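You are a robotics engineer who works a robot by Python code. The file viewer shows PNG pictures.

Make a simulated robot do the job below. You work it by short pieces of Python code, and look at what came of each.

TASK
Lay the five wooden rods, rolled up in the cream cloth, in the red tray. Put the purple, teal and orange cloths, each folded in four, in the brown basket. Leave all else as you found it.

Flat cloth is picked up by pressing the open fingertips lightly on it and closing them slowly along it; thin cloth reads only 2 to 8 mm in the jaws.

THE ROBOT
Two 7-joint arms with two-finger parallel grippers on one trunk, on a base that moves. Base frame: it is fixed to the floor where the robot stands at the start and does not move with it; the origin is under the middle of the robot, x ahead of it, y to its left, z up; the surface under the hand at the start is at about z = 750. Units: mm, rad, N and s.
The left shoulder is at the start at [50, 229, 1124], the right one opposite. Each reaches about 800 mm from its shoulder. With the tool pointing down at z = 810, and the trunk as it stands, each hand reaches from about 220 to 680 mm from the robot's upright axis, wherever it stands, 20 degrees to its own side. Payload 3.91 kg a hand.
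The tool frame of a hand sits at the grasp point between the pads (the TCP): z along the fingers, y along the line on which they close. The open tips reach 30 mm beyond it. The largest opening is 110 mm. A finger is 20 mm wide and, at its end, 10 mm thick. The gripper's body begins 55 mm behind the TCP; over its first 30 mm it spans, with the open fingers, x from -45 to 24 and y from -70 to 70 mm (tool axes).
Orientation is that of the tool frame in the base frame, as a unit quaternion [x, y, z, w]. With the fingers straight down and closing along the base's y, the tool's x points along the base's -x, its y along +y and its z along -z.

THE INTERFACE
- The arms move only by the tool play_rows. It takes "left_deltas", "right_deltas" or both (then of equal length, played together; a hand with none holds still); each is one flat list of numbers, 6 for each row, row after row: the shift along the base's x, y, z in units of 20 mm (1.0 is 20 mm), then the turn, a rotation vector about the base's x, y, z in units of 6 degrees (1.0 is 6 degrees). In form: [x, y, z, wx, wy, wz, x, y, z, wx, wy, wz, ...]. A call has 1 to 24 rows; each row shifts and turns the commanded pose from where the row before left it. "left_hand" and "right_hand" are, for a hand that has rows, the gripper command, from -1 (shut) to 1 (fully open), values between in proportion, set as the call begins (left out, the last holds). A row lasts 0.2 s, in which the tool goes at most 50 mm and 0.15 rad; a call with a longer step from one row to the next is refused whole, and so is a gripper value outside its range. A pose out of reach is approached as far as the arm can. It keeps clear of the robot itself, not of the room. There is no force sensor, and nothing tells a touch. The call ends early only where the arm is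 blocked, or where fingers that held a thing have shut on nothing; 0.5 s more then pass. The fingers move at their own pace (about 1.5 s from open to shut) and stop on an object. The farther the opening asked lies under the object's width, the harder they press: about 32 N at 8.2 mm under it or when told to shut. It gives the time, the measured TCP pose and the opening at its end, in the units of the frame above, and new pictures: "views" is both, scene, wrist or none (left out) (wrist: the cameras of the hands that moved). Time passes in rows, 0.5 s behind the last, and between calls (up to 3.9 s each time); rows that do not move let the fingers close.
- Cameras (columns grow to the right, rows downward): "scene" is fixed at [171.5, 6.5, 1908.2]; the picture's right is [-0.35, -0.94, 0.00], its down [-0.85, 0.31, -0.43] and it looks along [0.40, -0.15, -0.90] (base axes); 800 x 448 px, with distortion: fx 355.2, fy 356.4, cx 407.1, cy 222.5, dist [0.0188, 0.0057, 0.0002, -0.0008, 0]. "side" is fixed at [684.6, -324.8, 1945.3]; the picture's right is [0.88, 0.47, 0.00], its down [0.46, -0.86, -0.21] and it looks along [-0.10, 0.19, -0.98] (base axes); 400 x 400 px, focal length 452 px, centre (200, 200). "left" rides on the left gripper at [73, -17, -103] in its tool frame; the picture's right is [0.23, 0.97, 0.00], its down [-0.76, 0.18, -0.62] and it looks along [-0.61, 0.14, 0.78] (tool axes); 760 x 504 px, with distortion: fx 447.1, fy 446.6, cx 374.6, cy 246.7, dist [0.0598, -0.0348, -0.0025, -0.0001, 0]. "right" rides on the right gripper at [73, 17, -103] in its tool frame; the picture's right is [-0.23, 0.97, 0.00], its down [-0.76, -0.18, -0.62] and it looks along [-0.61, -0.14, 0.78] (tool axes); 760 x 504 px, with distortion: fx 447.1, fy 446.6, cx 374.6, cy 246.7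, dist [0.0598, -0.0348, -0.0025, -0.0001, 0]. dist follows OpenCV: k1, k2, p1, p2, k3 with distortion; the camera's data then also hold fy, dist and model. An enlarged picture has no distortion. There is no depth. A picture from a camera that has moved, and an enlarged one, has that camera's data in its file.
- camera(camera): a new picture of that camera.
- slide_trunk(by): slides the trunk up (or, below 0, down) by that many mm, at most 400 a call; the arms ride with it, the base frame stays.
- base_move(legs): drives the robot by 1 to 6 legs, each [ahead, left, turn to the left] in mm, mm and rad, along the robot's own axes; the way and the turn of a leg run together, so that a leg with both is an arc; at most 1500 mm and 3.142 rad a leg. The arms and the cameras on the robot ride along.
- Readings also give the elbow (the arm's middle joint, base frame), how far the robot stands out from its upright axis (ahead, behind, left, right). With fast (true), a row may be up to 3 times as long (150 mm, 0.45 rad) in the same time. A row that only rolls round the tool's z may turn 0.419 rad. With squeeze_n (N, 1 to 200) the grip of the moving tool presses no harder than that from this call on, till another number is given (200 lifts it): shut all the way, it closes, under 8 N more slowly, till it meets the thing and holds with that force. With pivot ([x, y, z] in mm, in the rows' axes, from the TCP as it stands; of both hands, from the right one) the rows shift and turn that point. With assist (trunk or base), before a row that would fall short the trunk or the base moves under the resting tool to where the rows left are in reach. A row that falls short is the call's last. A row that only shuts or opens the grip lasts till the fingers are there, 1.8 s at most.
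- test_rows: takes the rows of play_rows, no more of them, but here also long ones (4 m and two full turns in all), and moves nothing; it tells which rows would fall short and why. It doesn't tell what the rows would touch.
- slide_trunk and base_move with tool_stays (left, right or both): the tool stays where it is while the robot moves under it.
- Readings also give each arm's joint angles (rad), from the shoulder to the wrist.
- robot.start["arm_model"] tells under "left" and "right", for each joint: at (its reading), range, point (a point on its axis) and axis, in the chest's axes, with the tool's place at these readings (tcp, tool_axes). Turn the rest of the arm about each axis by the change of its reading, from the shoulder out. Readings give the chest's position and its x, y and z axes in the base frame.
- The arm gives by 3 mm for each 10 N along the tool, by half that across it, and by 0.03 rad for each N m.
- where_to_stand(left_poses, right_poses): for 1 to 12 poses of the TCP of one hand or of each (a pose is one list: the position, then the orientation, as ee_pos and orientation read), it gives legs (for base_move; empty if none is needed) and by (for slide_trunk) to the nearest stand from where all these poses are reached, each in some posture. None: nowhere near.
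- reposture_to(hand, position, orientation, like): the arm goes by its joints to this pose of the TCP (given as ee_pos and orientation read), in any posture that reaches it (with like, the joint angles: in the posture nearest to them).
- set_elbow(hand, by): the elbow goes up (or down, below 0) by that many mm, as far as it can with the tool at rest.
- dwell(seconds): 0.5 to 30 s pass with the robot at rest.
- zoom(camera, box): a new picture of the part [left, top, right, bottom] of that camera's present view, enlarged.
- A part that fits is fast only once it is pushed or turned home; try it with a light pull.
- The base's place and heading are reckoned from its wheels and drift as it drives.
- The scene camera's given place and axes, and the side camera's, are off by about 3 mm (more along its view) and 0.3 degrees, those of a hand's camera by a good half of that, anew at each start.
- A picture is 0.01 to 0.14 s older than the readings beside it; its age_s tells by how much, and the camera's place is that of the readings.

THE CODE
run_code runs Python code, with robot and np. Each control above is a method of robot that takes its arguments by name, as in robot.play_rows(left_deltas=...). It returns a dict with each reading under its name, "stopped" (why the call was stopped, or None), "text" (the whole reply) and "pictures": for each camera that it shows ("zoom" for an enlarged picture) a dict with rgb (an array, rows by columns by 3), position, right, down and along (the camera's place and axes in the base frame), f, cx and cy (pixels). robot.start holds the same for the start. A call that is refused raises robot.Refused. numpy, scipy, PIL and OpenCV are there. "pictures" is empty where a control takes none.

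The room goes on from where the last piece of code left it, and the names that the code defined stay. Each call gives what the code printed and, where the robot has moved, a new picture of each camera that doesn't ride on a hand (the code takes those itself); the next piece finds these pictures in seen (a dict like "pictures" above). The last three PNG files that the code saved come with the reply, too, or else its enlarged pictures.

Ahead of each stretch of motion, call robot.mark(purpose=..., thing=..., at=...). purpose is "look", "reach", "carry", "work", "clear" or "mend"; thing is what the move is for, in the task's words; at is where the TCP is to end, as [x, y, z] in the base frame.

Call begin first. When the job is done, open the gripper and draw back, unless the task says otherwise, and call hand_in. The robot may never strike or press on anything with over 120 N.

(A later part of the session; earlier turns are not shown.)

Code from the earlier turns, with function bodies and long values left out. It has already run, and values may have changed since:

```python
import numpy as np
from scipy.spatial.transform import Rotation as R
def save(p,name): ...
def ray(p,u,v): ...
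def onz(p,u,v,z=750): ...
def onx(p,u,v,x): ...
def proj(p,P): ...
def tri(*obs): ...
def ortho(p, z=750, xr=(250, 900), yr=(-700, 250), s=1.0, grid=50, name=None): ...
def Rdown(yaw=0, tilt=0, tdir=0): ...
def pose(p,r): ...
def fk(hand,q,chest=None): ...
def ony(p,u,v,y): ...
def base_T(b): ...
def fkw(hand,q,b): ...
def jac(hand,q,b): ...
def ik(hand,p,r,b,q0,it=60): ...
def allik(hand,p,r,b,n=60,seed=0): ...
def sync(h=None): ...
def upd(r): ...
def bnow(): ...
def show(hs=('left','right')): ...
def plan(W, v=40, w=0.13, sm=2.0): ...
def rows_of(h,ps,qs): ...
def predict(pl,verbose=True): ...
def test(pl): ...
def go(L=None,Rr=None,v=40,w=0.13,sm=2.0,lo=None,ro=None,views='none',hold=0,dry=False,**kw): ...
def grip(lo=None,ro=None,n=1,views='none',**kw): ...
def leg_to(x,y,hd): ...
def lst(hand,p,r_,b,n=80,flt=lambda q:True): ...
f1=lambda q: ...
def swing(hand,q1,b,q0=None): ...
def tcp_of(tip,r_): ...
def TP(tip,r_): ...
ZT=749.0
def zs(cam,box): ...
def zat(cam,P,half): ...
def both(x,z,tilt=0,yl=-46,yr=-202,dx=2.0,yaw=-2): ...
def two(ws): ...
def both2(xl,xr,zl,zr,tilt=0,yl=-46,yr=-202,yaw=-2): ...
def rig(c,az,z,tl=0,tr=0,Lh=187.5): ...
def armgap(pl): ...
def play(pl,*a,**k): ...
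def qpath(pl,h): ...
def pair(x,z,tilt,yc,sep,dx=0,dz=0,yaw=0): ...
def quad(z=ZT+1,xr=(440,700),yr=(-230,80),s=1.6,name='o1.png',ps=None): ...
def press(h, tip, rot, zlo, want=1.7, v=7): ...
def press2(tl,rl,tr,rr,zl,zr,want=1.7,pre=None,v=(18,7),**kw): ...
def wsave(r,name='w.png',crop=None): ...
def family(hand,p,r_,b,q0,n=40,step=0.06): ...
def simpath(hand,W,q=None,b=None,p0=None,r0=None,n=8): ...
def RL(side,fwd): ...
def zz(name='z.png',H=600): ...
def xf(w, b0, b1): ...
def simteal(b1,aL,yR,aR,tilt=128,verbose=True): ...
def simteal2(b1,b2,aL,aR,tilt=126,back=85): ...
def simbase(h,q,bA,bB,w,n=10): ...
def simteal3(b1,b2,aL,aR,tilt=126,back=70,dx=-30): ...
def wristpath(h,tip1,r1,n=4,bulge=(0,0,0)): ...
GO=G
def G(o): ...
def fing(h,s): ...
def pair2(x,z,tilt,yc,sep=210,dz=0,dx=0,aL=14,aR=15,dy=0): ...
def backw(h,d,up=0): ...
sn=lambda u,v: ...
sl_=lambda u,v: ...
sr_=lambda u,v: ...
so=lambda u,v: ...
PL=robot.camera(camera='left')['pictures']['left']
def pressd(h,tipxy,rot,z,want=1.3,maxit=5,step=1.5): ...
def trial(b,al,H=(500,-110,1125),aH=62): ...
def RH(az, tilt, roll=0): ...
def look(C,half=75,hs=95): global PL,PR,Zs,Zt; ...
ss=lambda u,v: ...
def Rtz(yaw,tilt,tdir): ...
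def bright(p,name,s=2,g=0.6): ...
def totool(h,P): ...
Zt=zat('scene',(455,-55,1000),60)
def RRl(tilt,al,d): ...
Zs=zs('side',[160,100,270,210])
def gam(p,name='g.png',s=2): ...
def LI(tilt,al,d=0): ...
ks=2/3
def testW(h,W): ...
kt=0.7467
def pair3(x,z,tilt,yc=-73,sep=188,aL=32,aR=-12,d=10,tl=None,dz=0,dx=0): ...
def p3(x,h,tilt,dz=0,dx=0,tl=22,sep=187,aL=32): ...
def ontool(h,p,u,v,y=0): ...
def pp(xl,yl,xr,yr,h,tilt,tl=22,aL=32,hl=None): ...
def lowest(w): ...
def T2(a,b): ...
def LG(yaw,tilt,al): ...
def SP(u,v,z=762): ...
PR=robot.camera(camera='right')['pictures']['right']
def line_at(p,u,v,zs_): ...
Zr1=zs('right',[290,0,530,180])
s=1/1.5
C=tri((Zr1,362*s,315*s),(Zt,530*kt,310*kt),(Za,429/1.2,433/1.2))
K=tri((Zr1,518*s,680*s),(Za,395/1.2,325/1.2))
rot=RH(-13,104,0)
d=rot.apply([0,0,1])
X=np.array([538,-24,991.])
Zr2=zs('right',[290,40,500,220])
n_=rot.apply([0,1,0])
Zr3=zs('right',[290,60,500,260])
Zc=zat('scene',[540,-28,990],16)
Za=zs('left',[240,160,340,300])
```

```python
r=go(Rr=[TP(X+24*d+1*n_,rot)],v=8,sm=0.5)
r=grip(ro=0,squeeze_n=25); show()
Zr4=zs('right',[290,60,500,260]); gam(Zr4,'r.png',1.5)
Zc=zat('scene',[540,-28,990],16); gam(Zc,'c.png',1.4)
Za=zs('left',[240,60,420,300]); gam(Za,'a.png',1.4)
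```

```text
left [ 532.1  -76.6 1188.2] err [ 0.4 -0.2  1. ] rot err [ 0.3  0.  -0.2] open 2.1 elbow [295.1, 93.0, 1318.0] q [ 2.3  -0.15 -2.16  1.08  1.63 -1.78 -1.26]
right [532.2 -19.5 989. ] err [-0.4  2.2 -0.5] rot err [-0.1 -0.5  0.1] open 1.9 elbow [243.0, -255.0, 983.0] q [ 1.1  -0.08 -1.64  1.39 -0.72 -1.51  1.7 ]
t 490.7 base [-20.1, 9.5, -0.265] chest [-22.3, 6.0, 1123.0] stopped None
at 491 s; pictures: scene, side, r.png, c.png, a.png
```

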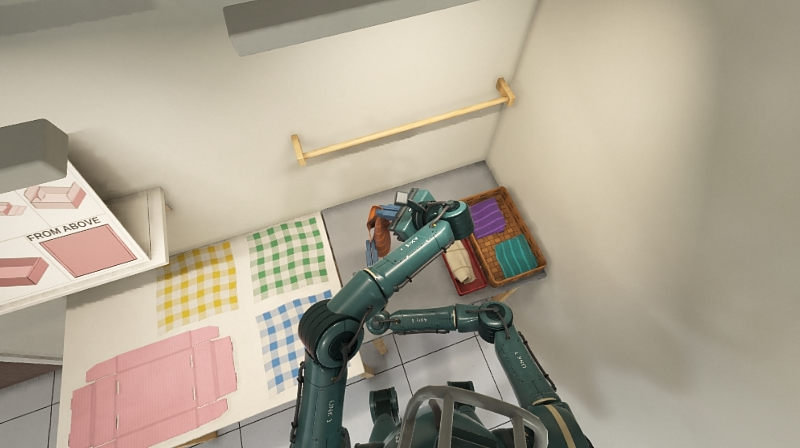

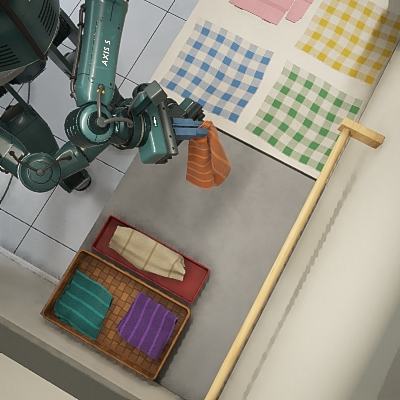

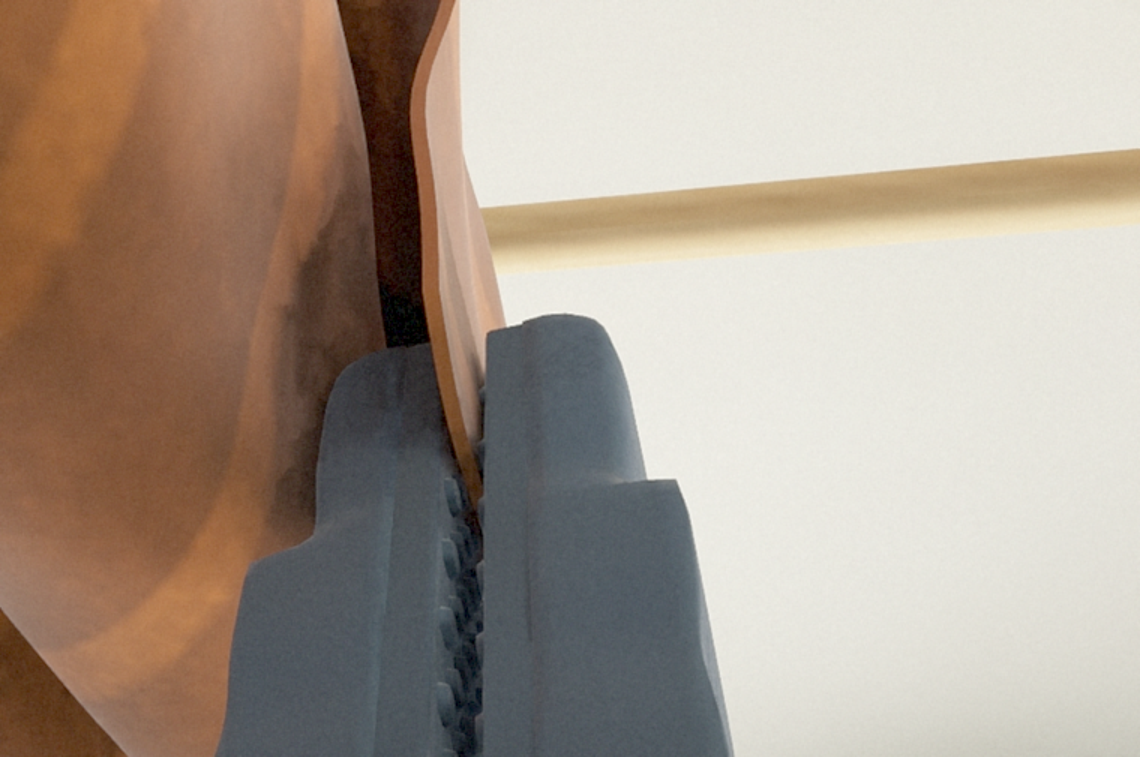

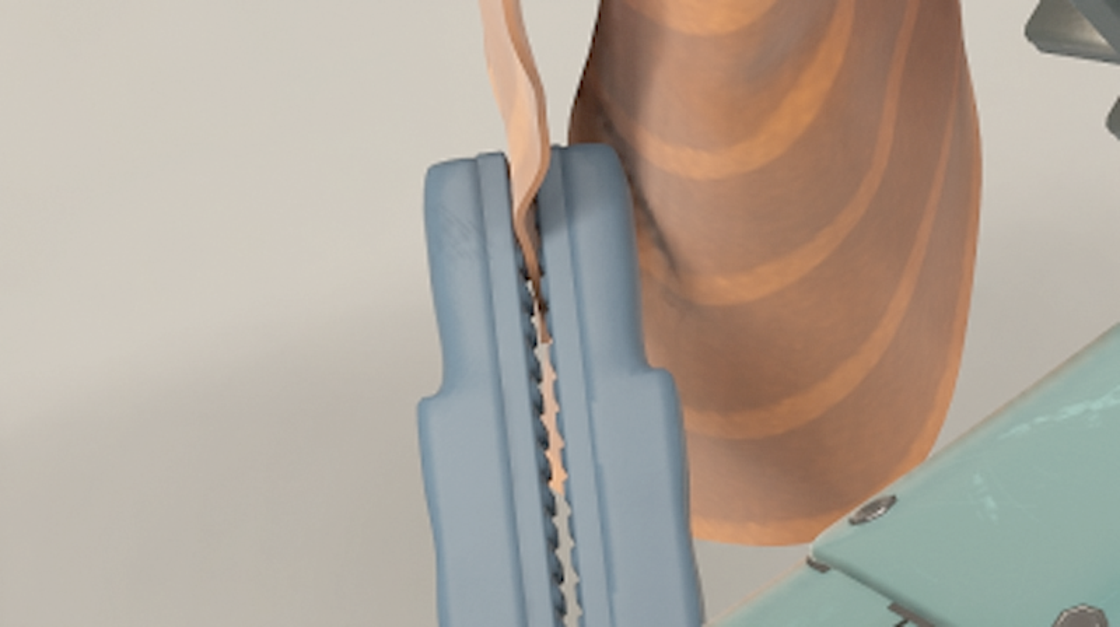

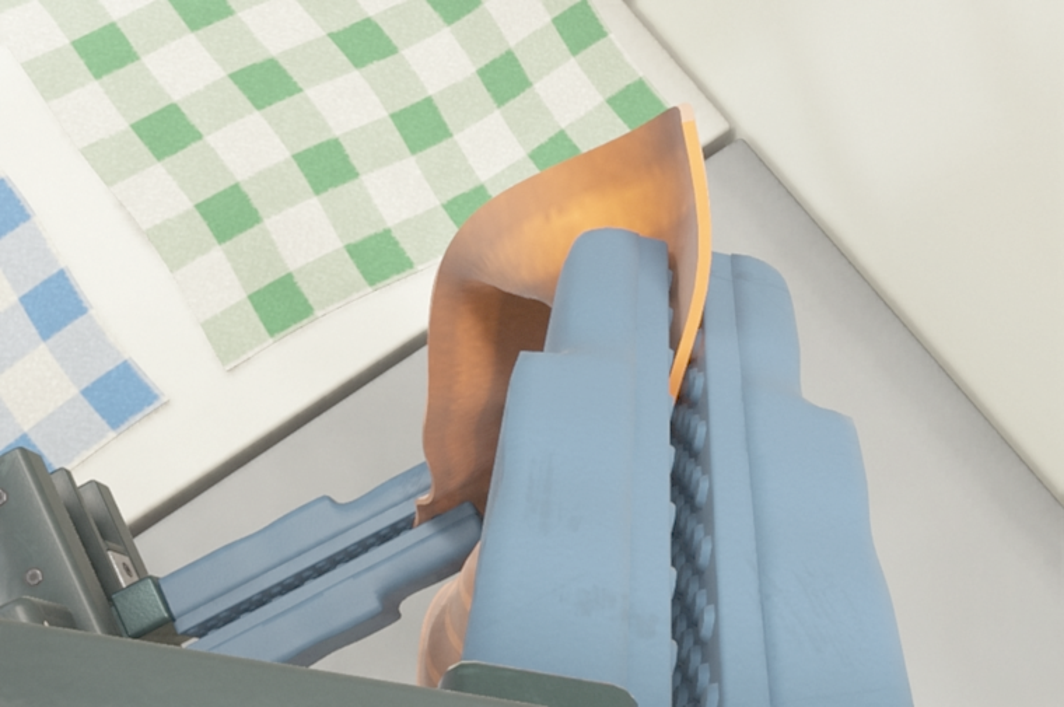

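```python
def CAM(az,tilt=0): return RH(az,tilt,180)
SL=[TP([545,-45,1155],CAM(80,25)),TP([535,-20,1135],CAM(160,0)),TP([520,5,1100],R.from_euler('z',-35,degrees=True)*LI(5,22,0)),TP([495,25,1045],LI(10,55,5)),TP([472,30,1008],LI(12,80,0))]
SR=[TP([550,-38,996],RH(-12,102,-5)),TP([530,-70,998],RH(-10,92,-22)),TP([505,-115,1003],RH(-6,72,-50)),TP([482,-155,1006],GO(90,50,-10)*R.from_euler('z',10,degrees=True)),TP([472,-170,1008],GO(90,40,-14))]
tipof=lambda w: w[0]+30*w[1].apply([0,0,1])
print([round(np.linalg.norm(tipof(a)-tipof(b))) for a,b in zip(SL,SR)])
print(SL[2][1].as_matrix().T.round(2).tolist())
later=[TP([480,30,965],LI(12,80,0)),TP([580,30,890],LI(8,80,0)),TP([630,30,850],LI(5,78,0)),TP([560,30,830],LI(8,75,0)),TP([520,30,786],LI(10,68,0))]
simpath('left',SL+later); testW('left',SL+later); print(lowest(later[-1]))
simpath('right',SR); testW('right',SR)
pl=go(L=SL,Rr=SR,v=34,w=0.145,dry=True); print(armgap(pl))
```

```text
[159, 146, 155, 185, 200]
[[-0.56, -0.74, 0.37], [-0.82, 0.57, -0.09], [-0.15, -0.35, -0.92]]
  tip [ 545.  -45. 1155.] q [ 2.13 -0.29 -2.57  0.32  2.39 -2.01 -1.15] elb [ 308.   51. 1265.] err 0.009
  tip [ 535.  -20. 1135.] q [ 2.41  0.06 -2.57  0.97  2.73 -1.55  0.34] elb [ 298.  165. 1343.] err 0.007
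  tip [ 520.    5. 1100.] q [ 2.41  0.38 -2.51  1.25  2.86 -1.33  1.55] elb [ 312.  261. 1330.] err 0.0
  tip [ 495.   25. 1045.] q [ 2.42  0.97 -2.51  1.89  2.86 -0.57  1.68] elb [ 279.  420. 1251.] err 0.0
  tip [ 472.   30. 1008.] q [ 1.2   1.26 -1.39  1.9   2.86 -0.63  1.38] elb [ 263.  466. 1086.] err 0.0
  tip [480.  30. 965.] q [ 1.04  1.21 -1.31  1.82  2.86 -0.65  1.28] elb [ 267.  458. 1062.] err 0.0
  tip [580.  30. 890.] q [ 1.02  0.87 -1.31  1.19  2.86 -0.96  1.21] elb [ 322.  384. 1016.] err 0.0
  tip [630.  30. 850.] q [ 1.07  0.62 -1.34  0.69  2.84 -1.19  1.19] elb [ 353.  314. 1002.] err 0.0
  tip [560.  30. 830.] q [ 0.95  0.87 -1.34  1.21  2.82 -0.88  1.15] elb [ 314.  385. 1002.] err 0.0
  tip [520.  30. 786.] q [ 0.9   0.94 -1.41  1.4   2.74 -0.68  1.14] elb [ 298.  405. 1002.] err 0.0
every row is in reach
[453. 126. 764.]
  tip [550. -38. 996.] q [ 1.12 -0.02 -1.65  1.5  -0.66 -1.53  1.58] elb [ 242. -275.  986.] err 0.0
  tip [530. -70. 998.] q [ 1.2   0.13 -1.64  1.76 -0.42 -1.56  1.23] elb [ 240. -323. 1010.] err 0.0
  tip [ 505. -115. 1003.] q [ 1.42  0.34 -1.6   2.01  0.15 -1.52  0.69] elb [ 230. -386. 1076.] err 0.0
  tip [ 482. -155. 1006.] q [ 1.69  0.64 -1.62  2.05  0.88 -1.06 -0.11] elb [ 174. -458. 1152.] err 0.0
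  tip [ 472. -170. 1008.] q [ 1.76  0.69 -1.63  1.97  1.23 -1.01 -0.5 ] elb [ 160. -468. 1168.] err 0.0
every row is in reach
pred left rows 36 q [ 1.2   1.26 -1.39  1.9   2.86 -0.63  1.38] elbow [ 263.  466. 1086.] min y 50.0 max err 0.008
pred right rows 36 q [ 1.77  0.69 -1.64  1.97  1.23 -1.   -0.5 ] elbow [ 159. -467. 1170.] min y -467.0 max err 0.0
test: every row is in reach
[278. 280. 283. 285. 288. 290. 289. 286. 284. 282. 279. 276. 274. 271. 269. 266. 264. 261. 257. 254. 252. 250. 249. 248. 248. 248. 249. 252. 258. 268. 279.
 292. 305. 318. 329. 333.]
at 491 s; pictures: scene, side
```

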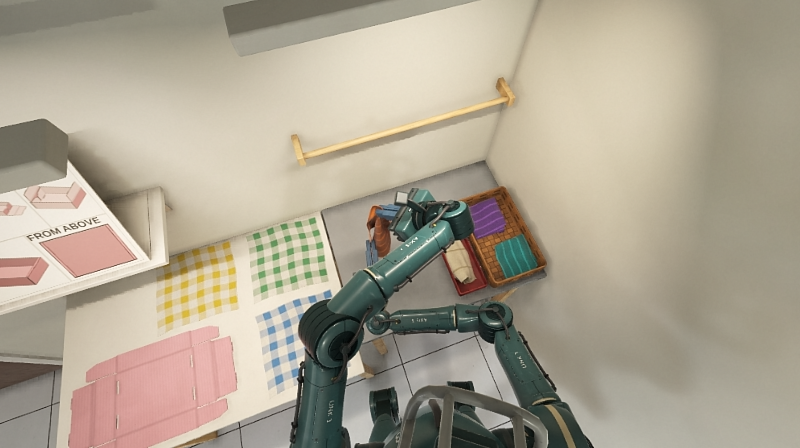

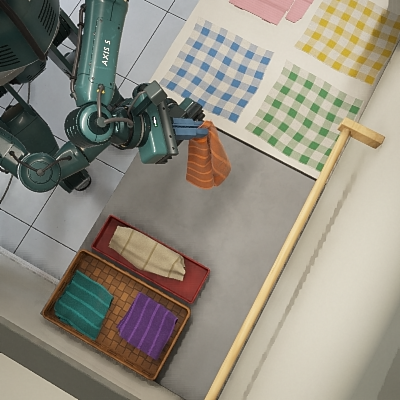

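```python
SL[0]=TP([545,-45,1155],RH(28,32,128)); SL[1]=TP([535,-20,1135],RH(0,12,20))
SR[2]=TP([505,-115,1003],RH(-4,74,-58)); SR[3]=TP([482,-155,1006],GO(90,54,-8)*R.from_euler('z',6,degrees=True))
simpath('left',SL); testW('left',SL); simpath('right',SR)
pl=go(L=SL,Rr=SR,v=34,w=0.145,dry=True); print(armgap(pl).min())
robot.mark(purpose='work',thing='orange cloth',at=[472,-170,1008])
r=play(pl); show()
```

```text
tip [ 545.  -45. 1155.] q [ 2.31  0.12 -2.02  1.22  1.81 -1.63 -0.58] elb [ 316.  173. 1326.] err 0.0
  tip [ 535.  -20. 1135.] q [ 2.31  0.31 -2.04  1.24  2.11 -1.53  0.69] elb [ 326.  230. 1319.] err 0.0
  tip [ 520.    5. 1100.] q [ 2.24  0.52 -2.14  1.25  2.53 -1.43  1.74] elb [ 337.  291. 1287.] err 0.0
  tip [ 495.   25. 1045.] q [ 2.2   1.08 -2.2   1.89  2.53 -0.65  1.94] elb [ 285.  437. 1207.] err 0.0
  tip [ 472.   30. 1008.] q [ 1.2   1.26 -1.39  1.9   2.86 -0.63  1.38] elb [ 263.  466. 1086.] err 0.0
every row is in reach
  tip [550. -38. 996.] q [ 1.12 -0.02 -1.65  1.5  -0.66 -1.53  1.58] elb [ 242. -275.  986.] err 0.0
  tip [530. -70. 998.] q [ 1.2   0.13 -1.64  1.76 -0.42 -1.56  1.23] elb [ 240. -323. 1010.] err 0.0
  tip [ 505. -115. 1003.] q [ 1.47  0.36 -1.67  2.03  0.13 -1.47  0.61] elb [ 229. -393. 1090.] err 0.0
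  tip [ 482. -155. 1006.] q [ 1.74  0.63 -1.71  2.09  0.75 -1.06 -0.05] elb [ 175. -455. 1164.] err 0.0
  tip [ 472. -170. 1008.] q [ 1.82  0.68 -1.71  1.97  1.25 -0.96 -0.48] elb [ 158. -466. 1183.] err 0.0
pred left rows 36 q [ 1.2   1.26 -1.39  1.9   2.86 -0.63  1.38] elbow [ 263.  466. 1086.] min y 96.0 max err 0.0
pred right rows 36 q [ 1.83  0.68 -1.72  1.97  1.26 -0.95 -0.48] elbow [ 157. -466. 1186.] min y -466.0 max err 0.0
test: every row is in reach
247.0
!! large offset right [-0.7  4.3 -0.4]
left [ 471.5   58.7 1013.8] err [ 0.6 -0.8  0.7] rot err [-0.3 -0.3 -0.2] open 2.2 elbow [263.9, 466.0, 1085.1] q [ 1.19  1.26 -1.38  1.89  2.86 -0.64  1.37]
right [ 452.6 -173.  1029.9] err [-0.7  4.3 -0.4] rot err [ 0.4 -0.   0.4] open 1.9 elbow [159.1, -464.9, 1183.9] q [ 1.82  0.68 -1.71  1.97  1.25 -0.95 -0.47]
t 498.9 base [-20.1, 9.5, -0.265] chest [-22.2, 6.1, 1123.3] stopped None
at 499 s; pictures: scene, side
```

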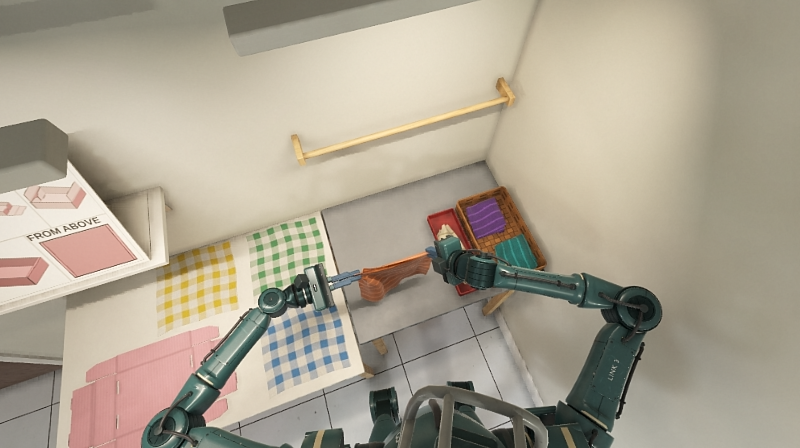

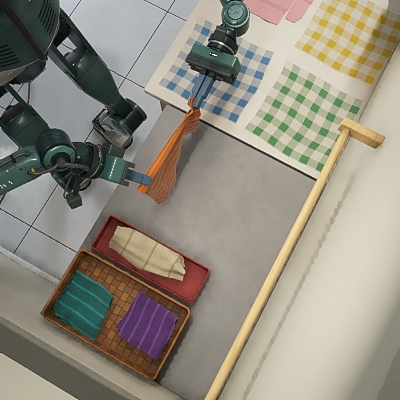

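```python
look([480,-75,900],half=65,hs=100)
```

```text
scales [0.7466666666666667, 0.6666666666666666] split at 1071
at 500 s; pictures: w.png, z.png
```

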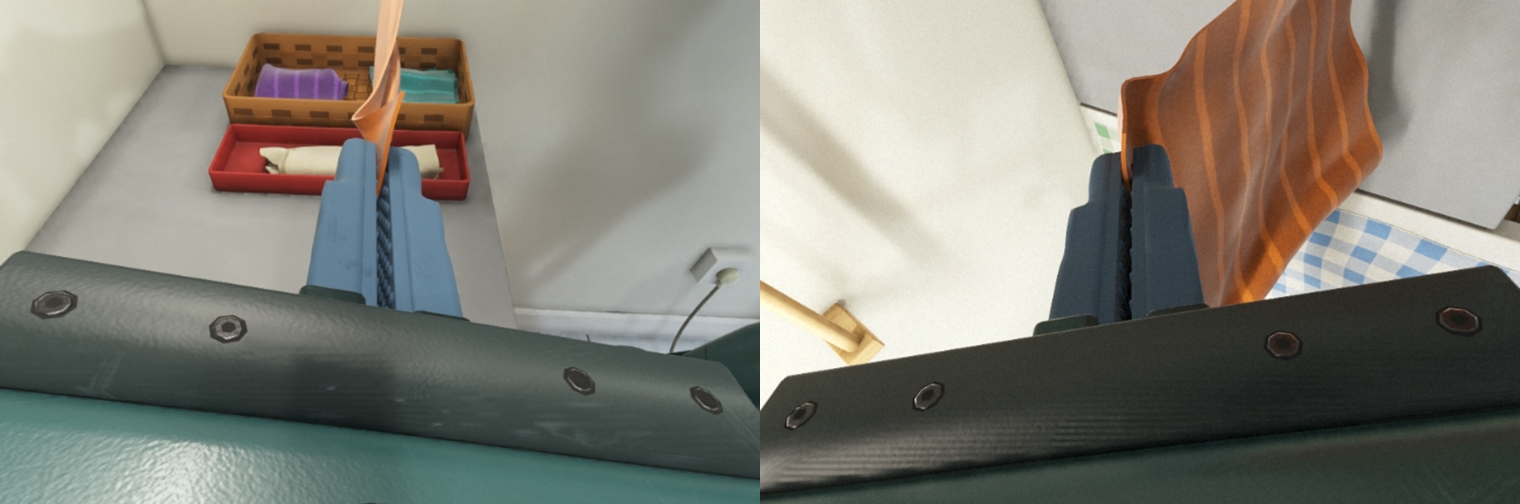

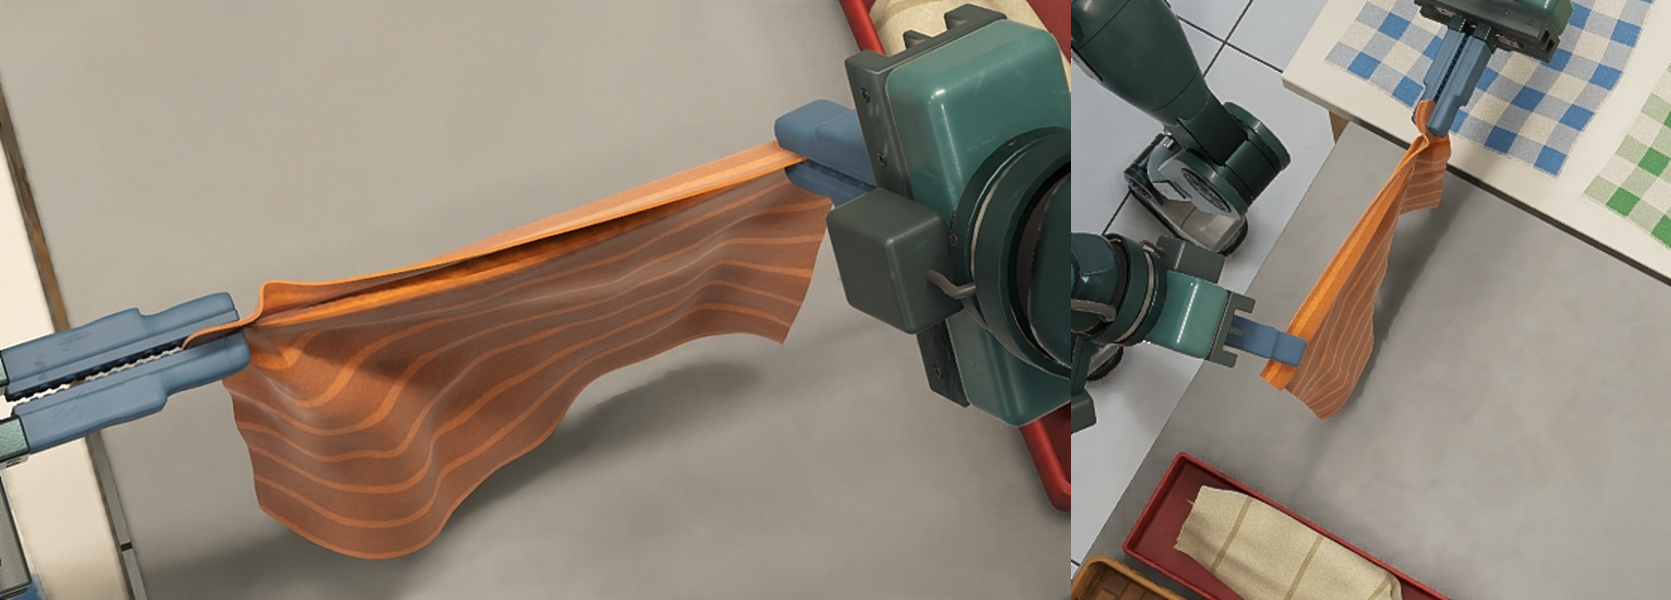

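```python
r=go(L=[TP([472,27,1008],LI(12,80,0))],Rr=[TP([472,-167,1008],GO(90,40,-14))],v=8,sm=0.5); show()
look([480,-75,900],half=65,hs=100)
Za=zs('side',[170,95,215,145]); gam(Za,'a.png',2)
```

```text
left [ 470.9   55.9 1013.2] err [-0.  -0.6  0.1] rot err [ 0.  -0.3 -0.2] open 2.2 elbow [265.0, 465.0, 1085.0] q [ 1.2   1.25 -1.38  1.9   2.86 -0.63  1.38]
right [ 452.8 -171.1 1029.6] err [-0.5  3.2 -0.7] rot err [ 0.2 -0.1  0.1] open 1.9 elbow [160.9, -463.0, 1183.9] q [ 1.82  0.67 -1.71  1.97  1.24 -0.96 -0.46]
t 501.0 base [-20.1, 9.5, -0.265] chest [-22.3, 6.0, 1123.3] stopped None
scales [0.7466666666666667, 0.6666666666666666] split at 1071
at 502 s; pictures: scene, side, w.png, z.png, a.png
```

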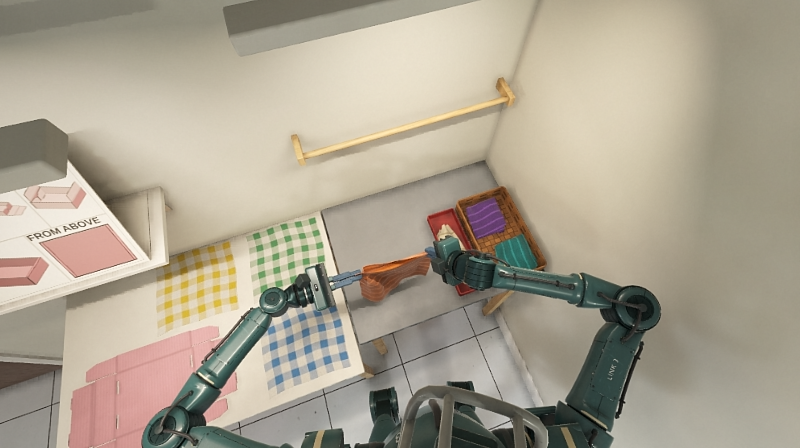

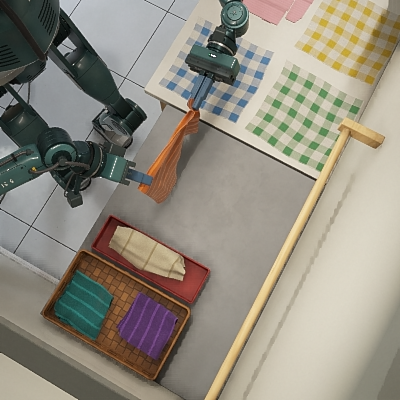

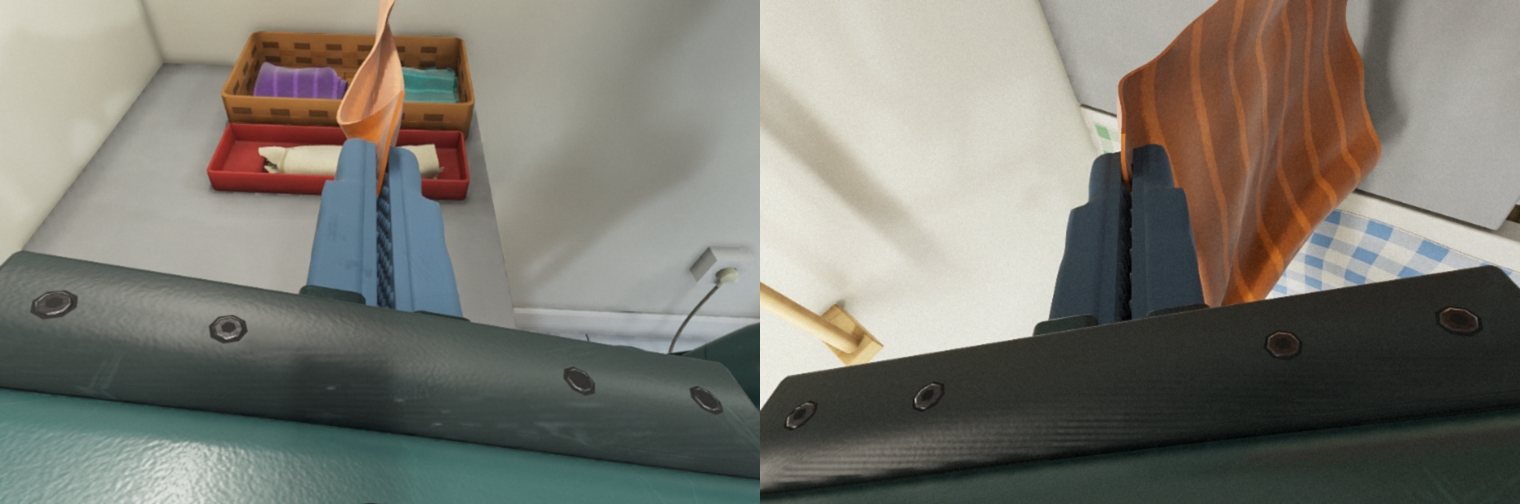

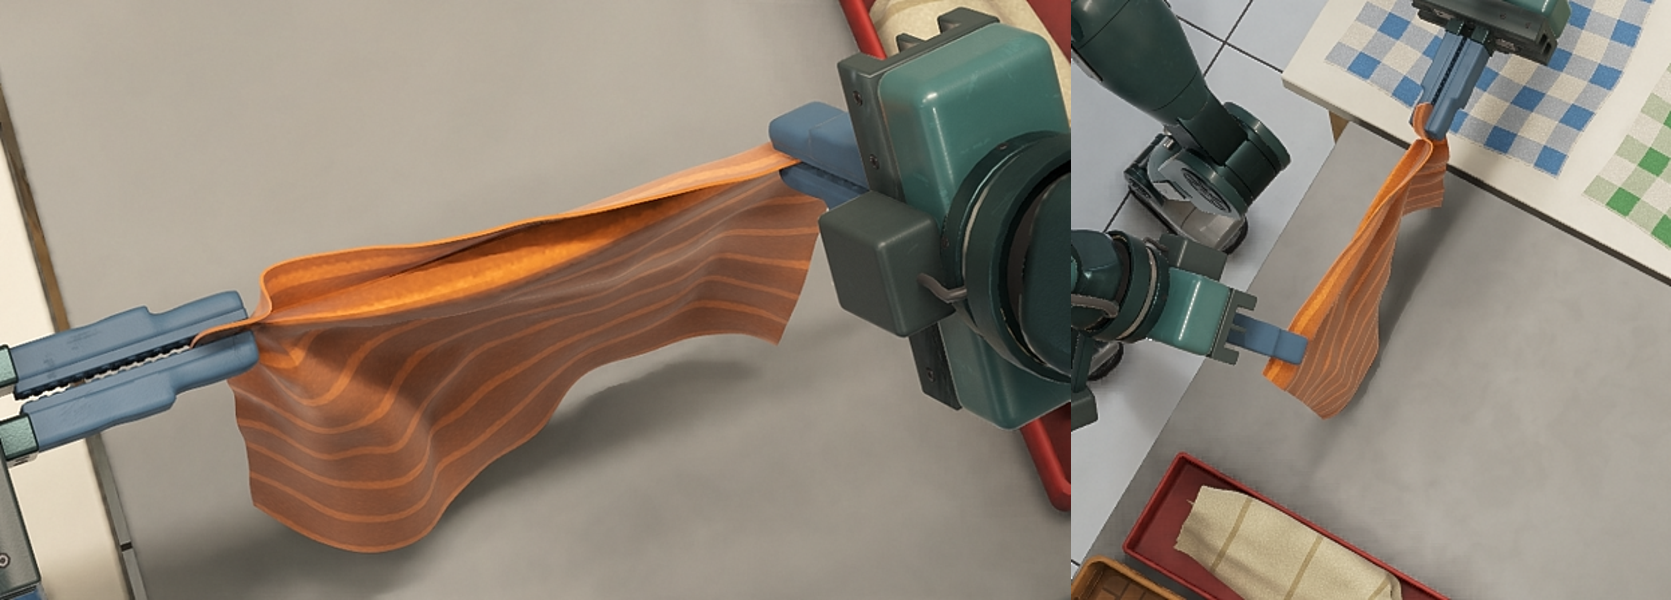

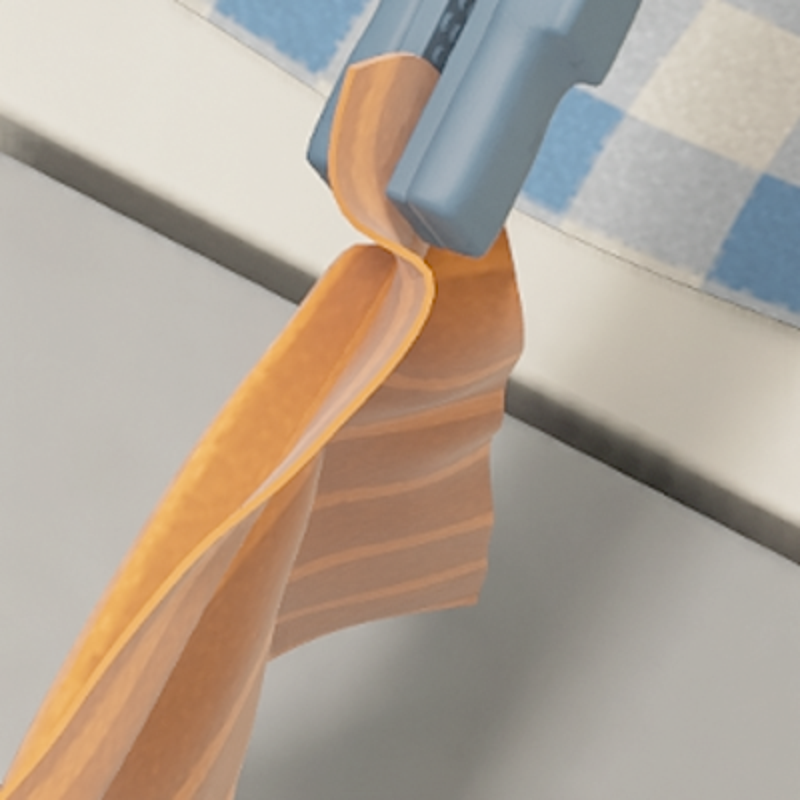

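```python
print('C1',tri((Zt,252*kt,505*kt),(Zs,(1441-1071)*ks,206*ks)))
print('C4',tri((Zt,780*kt,345*kt),(Zs,(1322-1071)*ks,418*ks)))
print('wave',tri((Zt,385*kt,552*kt),(PR,1381-760,155)))
print('C4 w',[proj(PR,onz(Zt,780*kt,345*kt,z)).round() for z in (780,800,820)])
Zb=zs('scene',[350,250,400,310]); gam(Zb,'a.png',1.8)
Zc=zs('right',[440,0,660,320]); gam(Zc,'b.png',1.6)
```

```text
C1 (array([472.8,  48.9, 812.5]), [2.9, 2.9])
C4 (array([ 469.1, -164.5,  786.2]), [3.3, 3.3])
wave (array([441.4,   4.9, 790.9]), [0.8, 0.8])
C4 w [array([ 642., -131.]), array([ 637., -106.]), array([632., -80.])]
at 502 s; pictures: a.png, b.png
```

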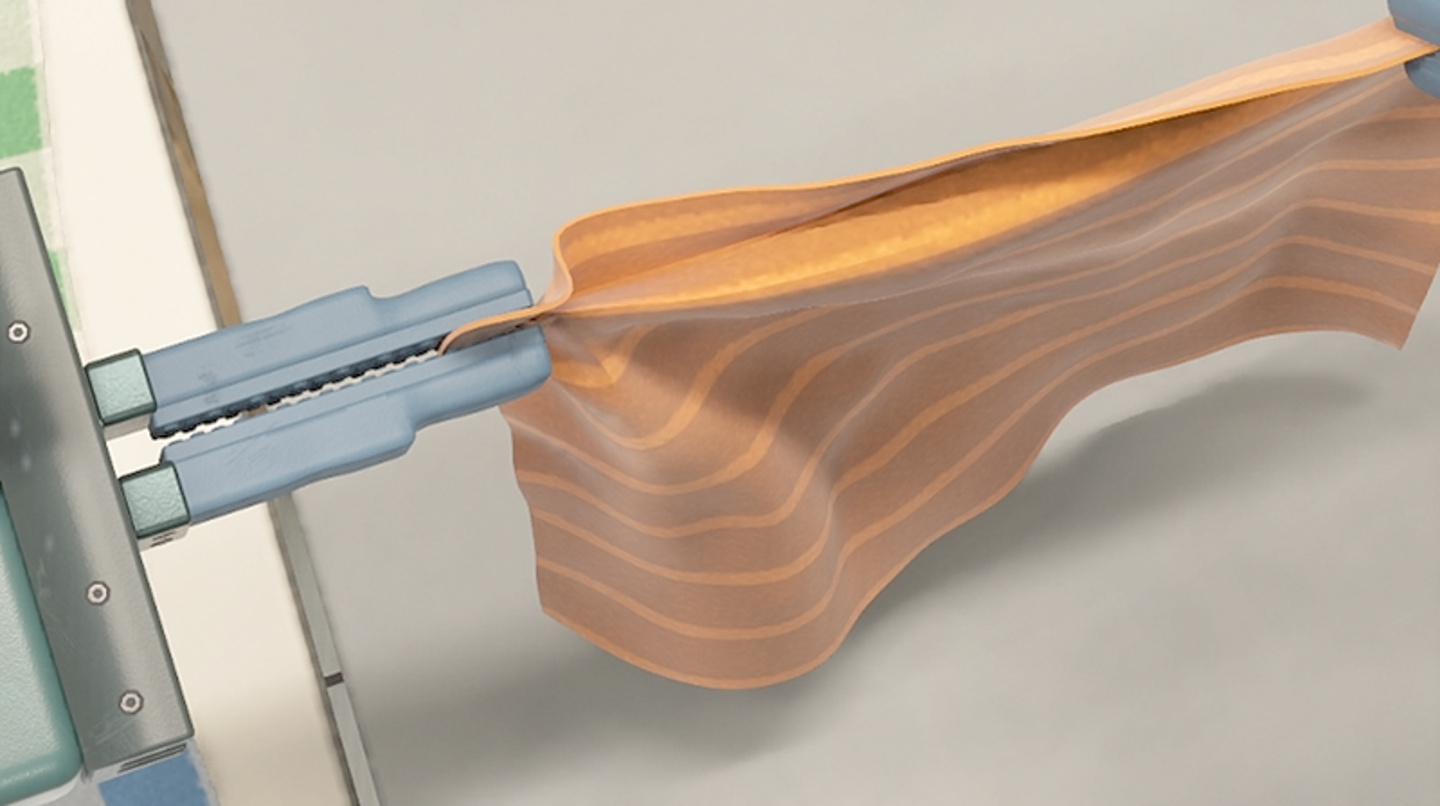

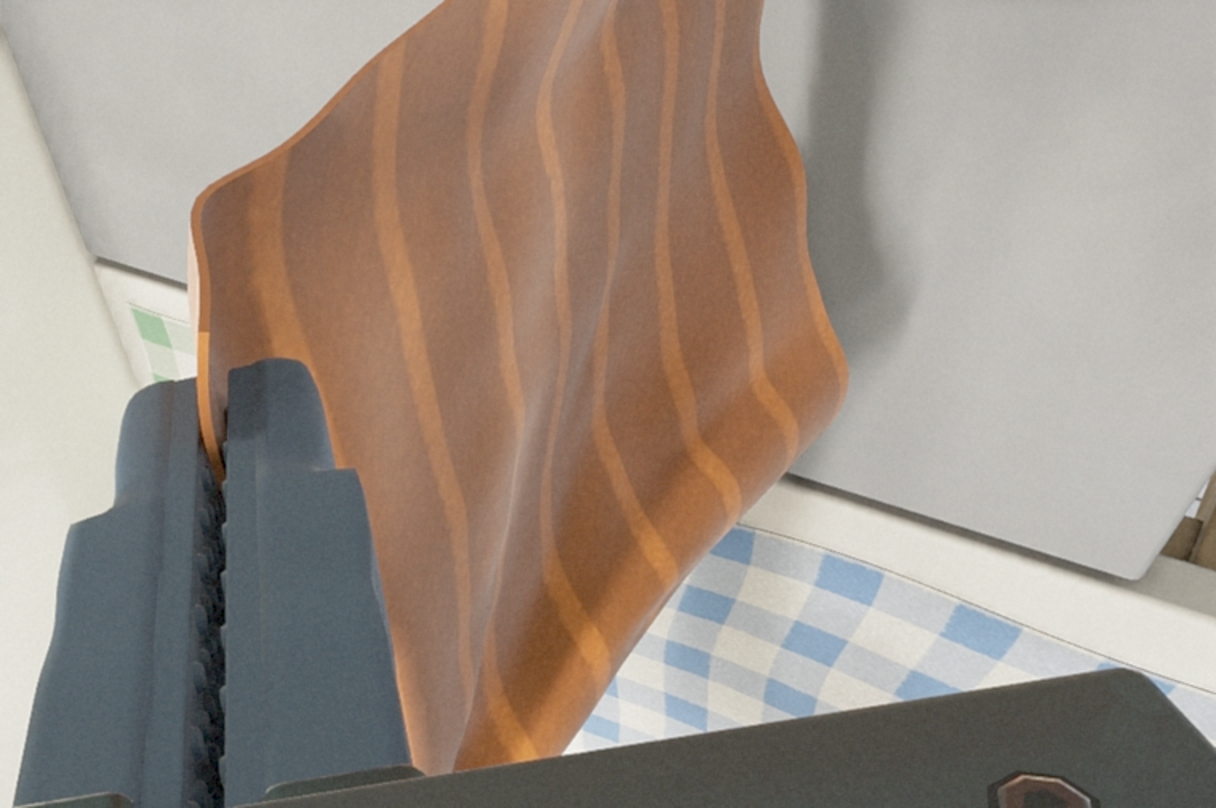

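```python
def po(xl,xr,h,tilt,dl=22,t=12,al=80,yl=25,yr=-166,hl=None): return TP([xl,yl,ZT+(h-dl if hl is None else hl)],LI(t,al,0)),TP([xr,yr,ZT+h],GO(90,tilt,-14))
S=[po(467,467,234,40),po(484,484,213,38),po(517,517,189,35),po(557,557,174,32,t=10),po(590,590,148,30,t=8)]
pl=go(**two(S),v=[22,16,22,22,22],sm=1.5,dry=True)
robot.mark(purpose='work',thing='orange cloth',at=[590,-166,ZT+148])
r=play(pl); show()
look([520,-75,780],half=62,hs=85)
```

```text
pred left rows 12 q [ 1.02  0.81 -1.31  1.09  2.86 -1.    1.18] elbow [ 329.  368. 1008.] min y 368.0 max err 0.0
pred right rows 12 q [ 1.59  0.33 -1.74  1.25  1.51 -0.86 -0.92] elbow [ 236. -384. 1126.] min y -465.0 max err 0.0
test: every row is in reach
!! large offset right [-0.9  3.5 -0.5]
left [588.9  53.7 880.3] err [-0.4 -0.8  0.1] rot err [ 0.  -0.3  0.3] open 2.2 elbow [310.8, 356.9, 965.0] q [ 0.8   0.73 -0.86  1.1   2.48 -1.06  1.36]
right [ 574.5 -169.8  921.7] err [-0.9  3.5 -0.5] rot err [ 0.5 -0.   0.3] open 1.9 elbow [236.1, -384.0, 1123.0] q [ 1.58  0.33 -1.73  1.25  1.49 -0.86 -0.92]
t 504.3 base [-20.1, 9.5, -0.265] chest [-22.3, 6.0, 1123.4] stopped None
scales [0.7466666666666667, 0.6666666666666666] split at 1071
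at 505 s; pictures: scene, side, w.png, z.png
```

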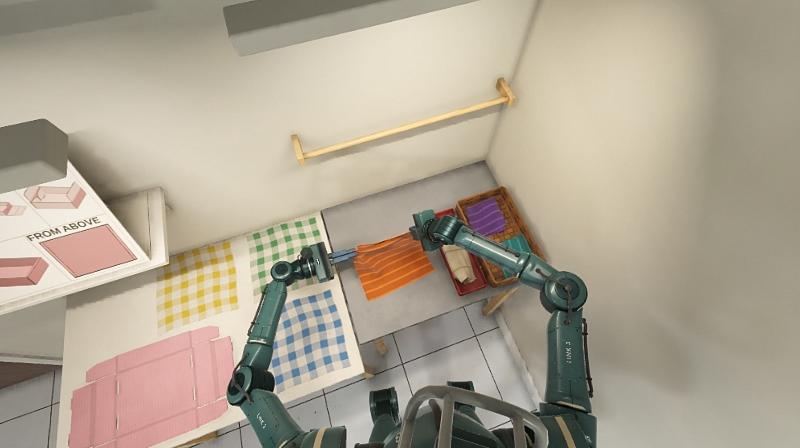

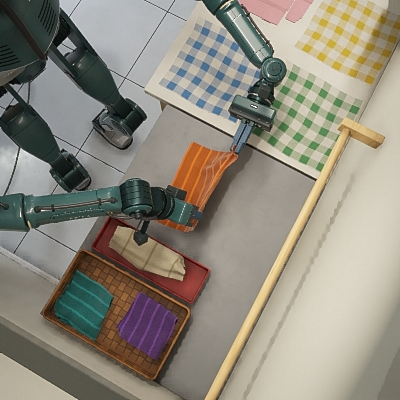

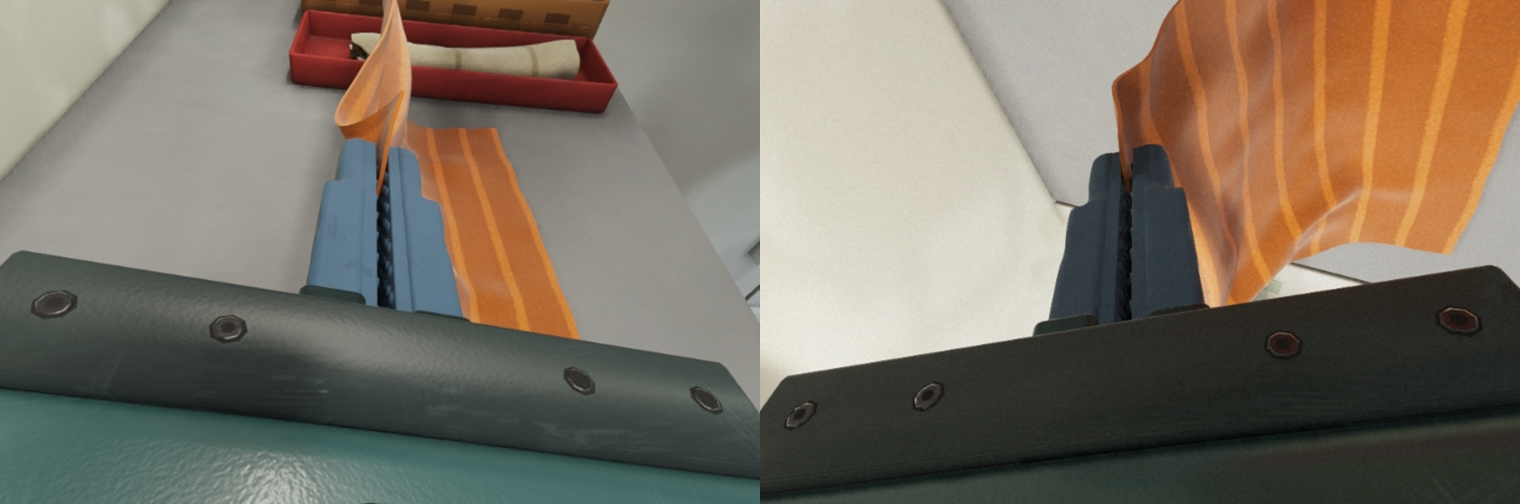

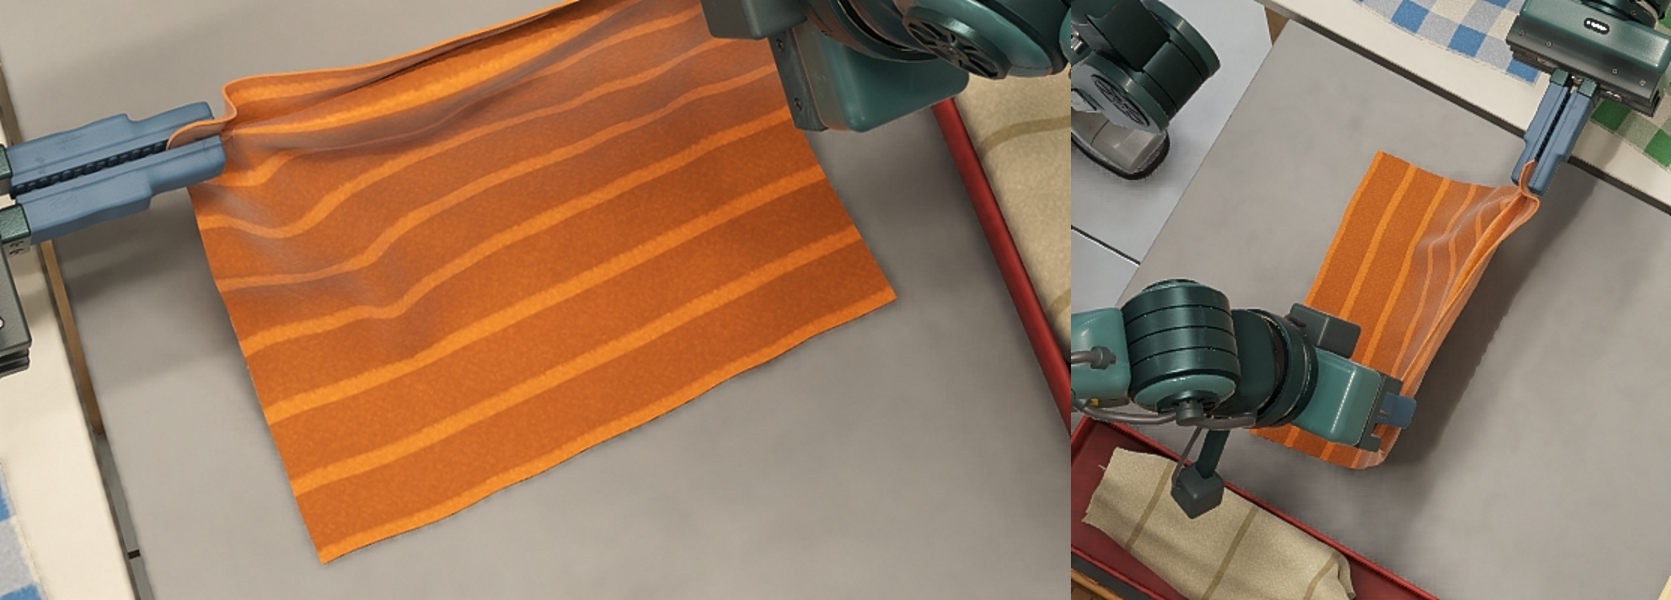

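```python
for n,uv in [('C1',(325,564)),('C4',(896,297)),('s1L',(322,555)),('s2L',(295,490)),('s3L',(268,420)),('s4L',(245,352)),('s1R',(892,290)),('s2R',(857,233)),('s3R',(822,172)),('s4R',(792,118)),('mid',(600,445))]: print(n,onz(Zt,uv[0]*kt,uv[1]*kt,751).round(1))
print('C4 left wrist',onz(PL,497,128,750).round(1),'C1 right wrist',onz(PR,1452-760,254,750).round(1))
for n,p_,uv in [('top C2',Zb,None)]: pass
print(np.linalg.norm(onz(Zt,325*kt,564*kt,751)-onz(Zt,896*kt,297*kt,751)))
```

```text
C1 [460.5  33.6 751. ]
C4 [ 483.1 -208.8  751. ]
s1L [464.1  33.6 751. ]
s2L [491.5  35.8 751. ]
s3L [521.2  37.4 751. ]
s4L [550.2  37.8 751. ]
s1R [ 486.3 -208.4  751. ]
s2R [ 512.9 -204.2  751. ]
s3R [ 541.5 -200.6  751. ]
s4R [ 567.2 -197.7  751. ]
mid [467.6 -79.6 751. ]
C4 left wrist [ 480.  -207.6  750. ] C1 right wrist [461.3  29.9 750. ]
243.42192232120394
at 505 s; pictures: none, as the robot has not moved
```

```python
print('C3 in right tool',ontool('right',PR,1113-760,82,0),ontool('right',PR,1113-760,82,-3))
S=[po(614,632,100,28,hl=84,t=5,al=78,yl=26,yr=-164),po(596,609,95,28,hl=80,t=5,al=77,yl=24,yr=-166),po(562,568,80,29,hl=68,t=7,al=75,yl=21,yr=-170),po(535,538,54,32,hl=54,t=9,al=72,yl=18,yr=-174),po(521,521,32,34,hl=44,t=10,al=70,yl=17,yr=-175)]
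print([round(np.linalg.norm(tipof(a)-tipof(b))) for a,b in S],[lowest(a)[2] for a,b in S])
pl=go(**two(S),v=[22,18,22,20,16],sm=1.5,dry=True)
robot.mark(purpose='work',thing='orange cloth',at=[521,-175,ZT+32])
r=play(pl); show()
look([530,-75,770],half=62,hs=85)
```

```text
C3 in right tool [30.2  0.  35. ] [22.7 -3.  59.2]
[192, 191, 191, 192, 192] [np.float64(801.0), np.float64(798.0), np.float64(787.0), np.float64(776.0), np.float64(768.0)]
pred left rows 12 q [ 0.62  0.84 -0.95  1.39  2.36 -0.79  1.37] elbow [274. 392. 952.] min y 322.0 max err 0.0
pred right rows 12 q [ 1.41  0.48 -1.88  1.54  1.   -0.64 -0.52] elbow [ 204. -423. 1073.] min y -423.0 max err 0.0
test: every row is in reach
left [518.7  45.2 803. ] err [-0.5  0.  -0.1] rot err [-0.2 -0.1  0. ] open 2.2 elbow [274.0, 392.0, 952.9] q [ 0.62  0.84 -0.96  1.39  2.37 -0.79  1.35]
right [ 504.4 -179.2  804.7] err [-0.3  3.1 -0.4] rot err [ 0.5 -0.1  0.2] open 1.9 elbow [205.1, -422.0, 1074.0] q [ 1.42  0.48 -1.89  1.54  1.01 -0.63 -0.52]
t 507.6 base [-20.1, 9.5, -0.265] chest [-22.3, 6.0, 1123.4] stopped None
scales [0.7466666666666667, 0.6666666666666666] split at 1071
at 508 s; pictures: scene, side, w.png, z.png
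```

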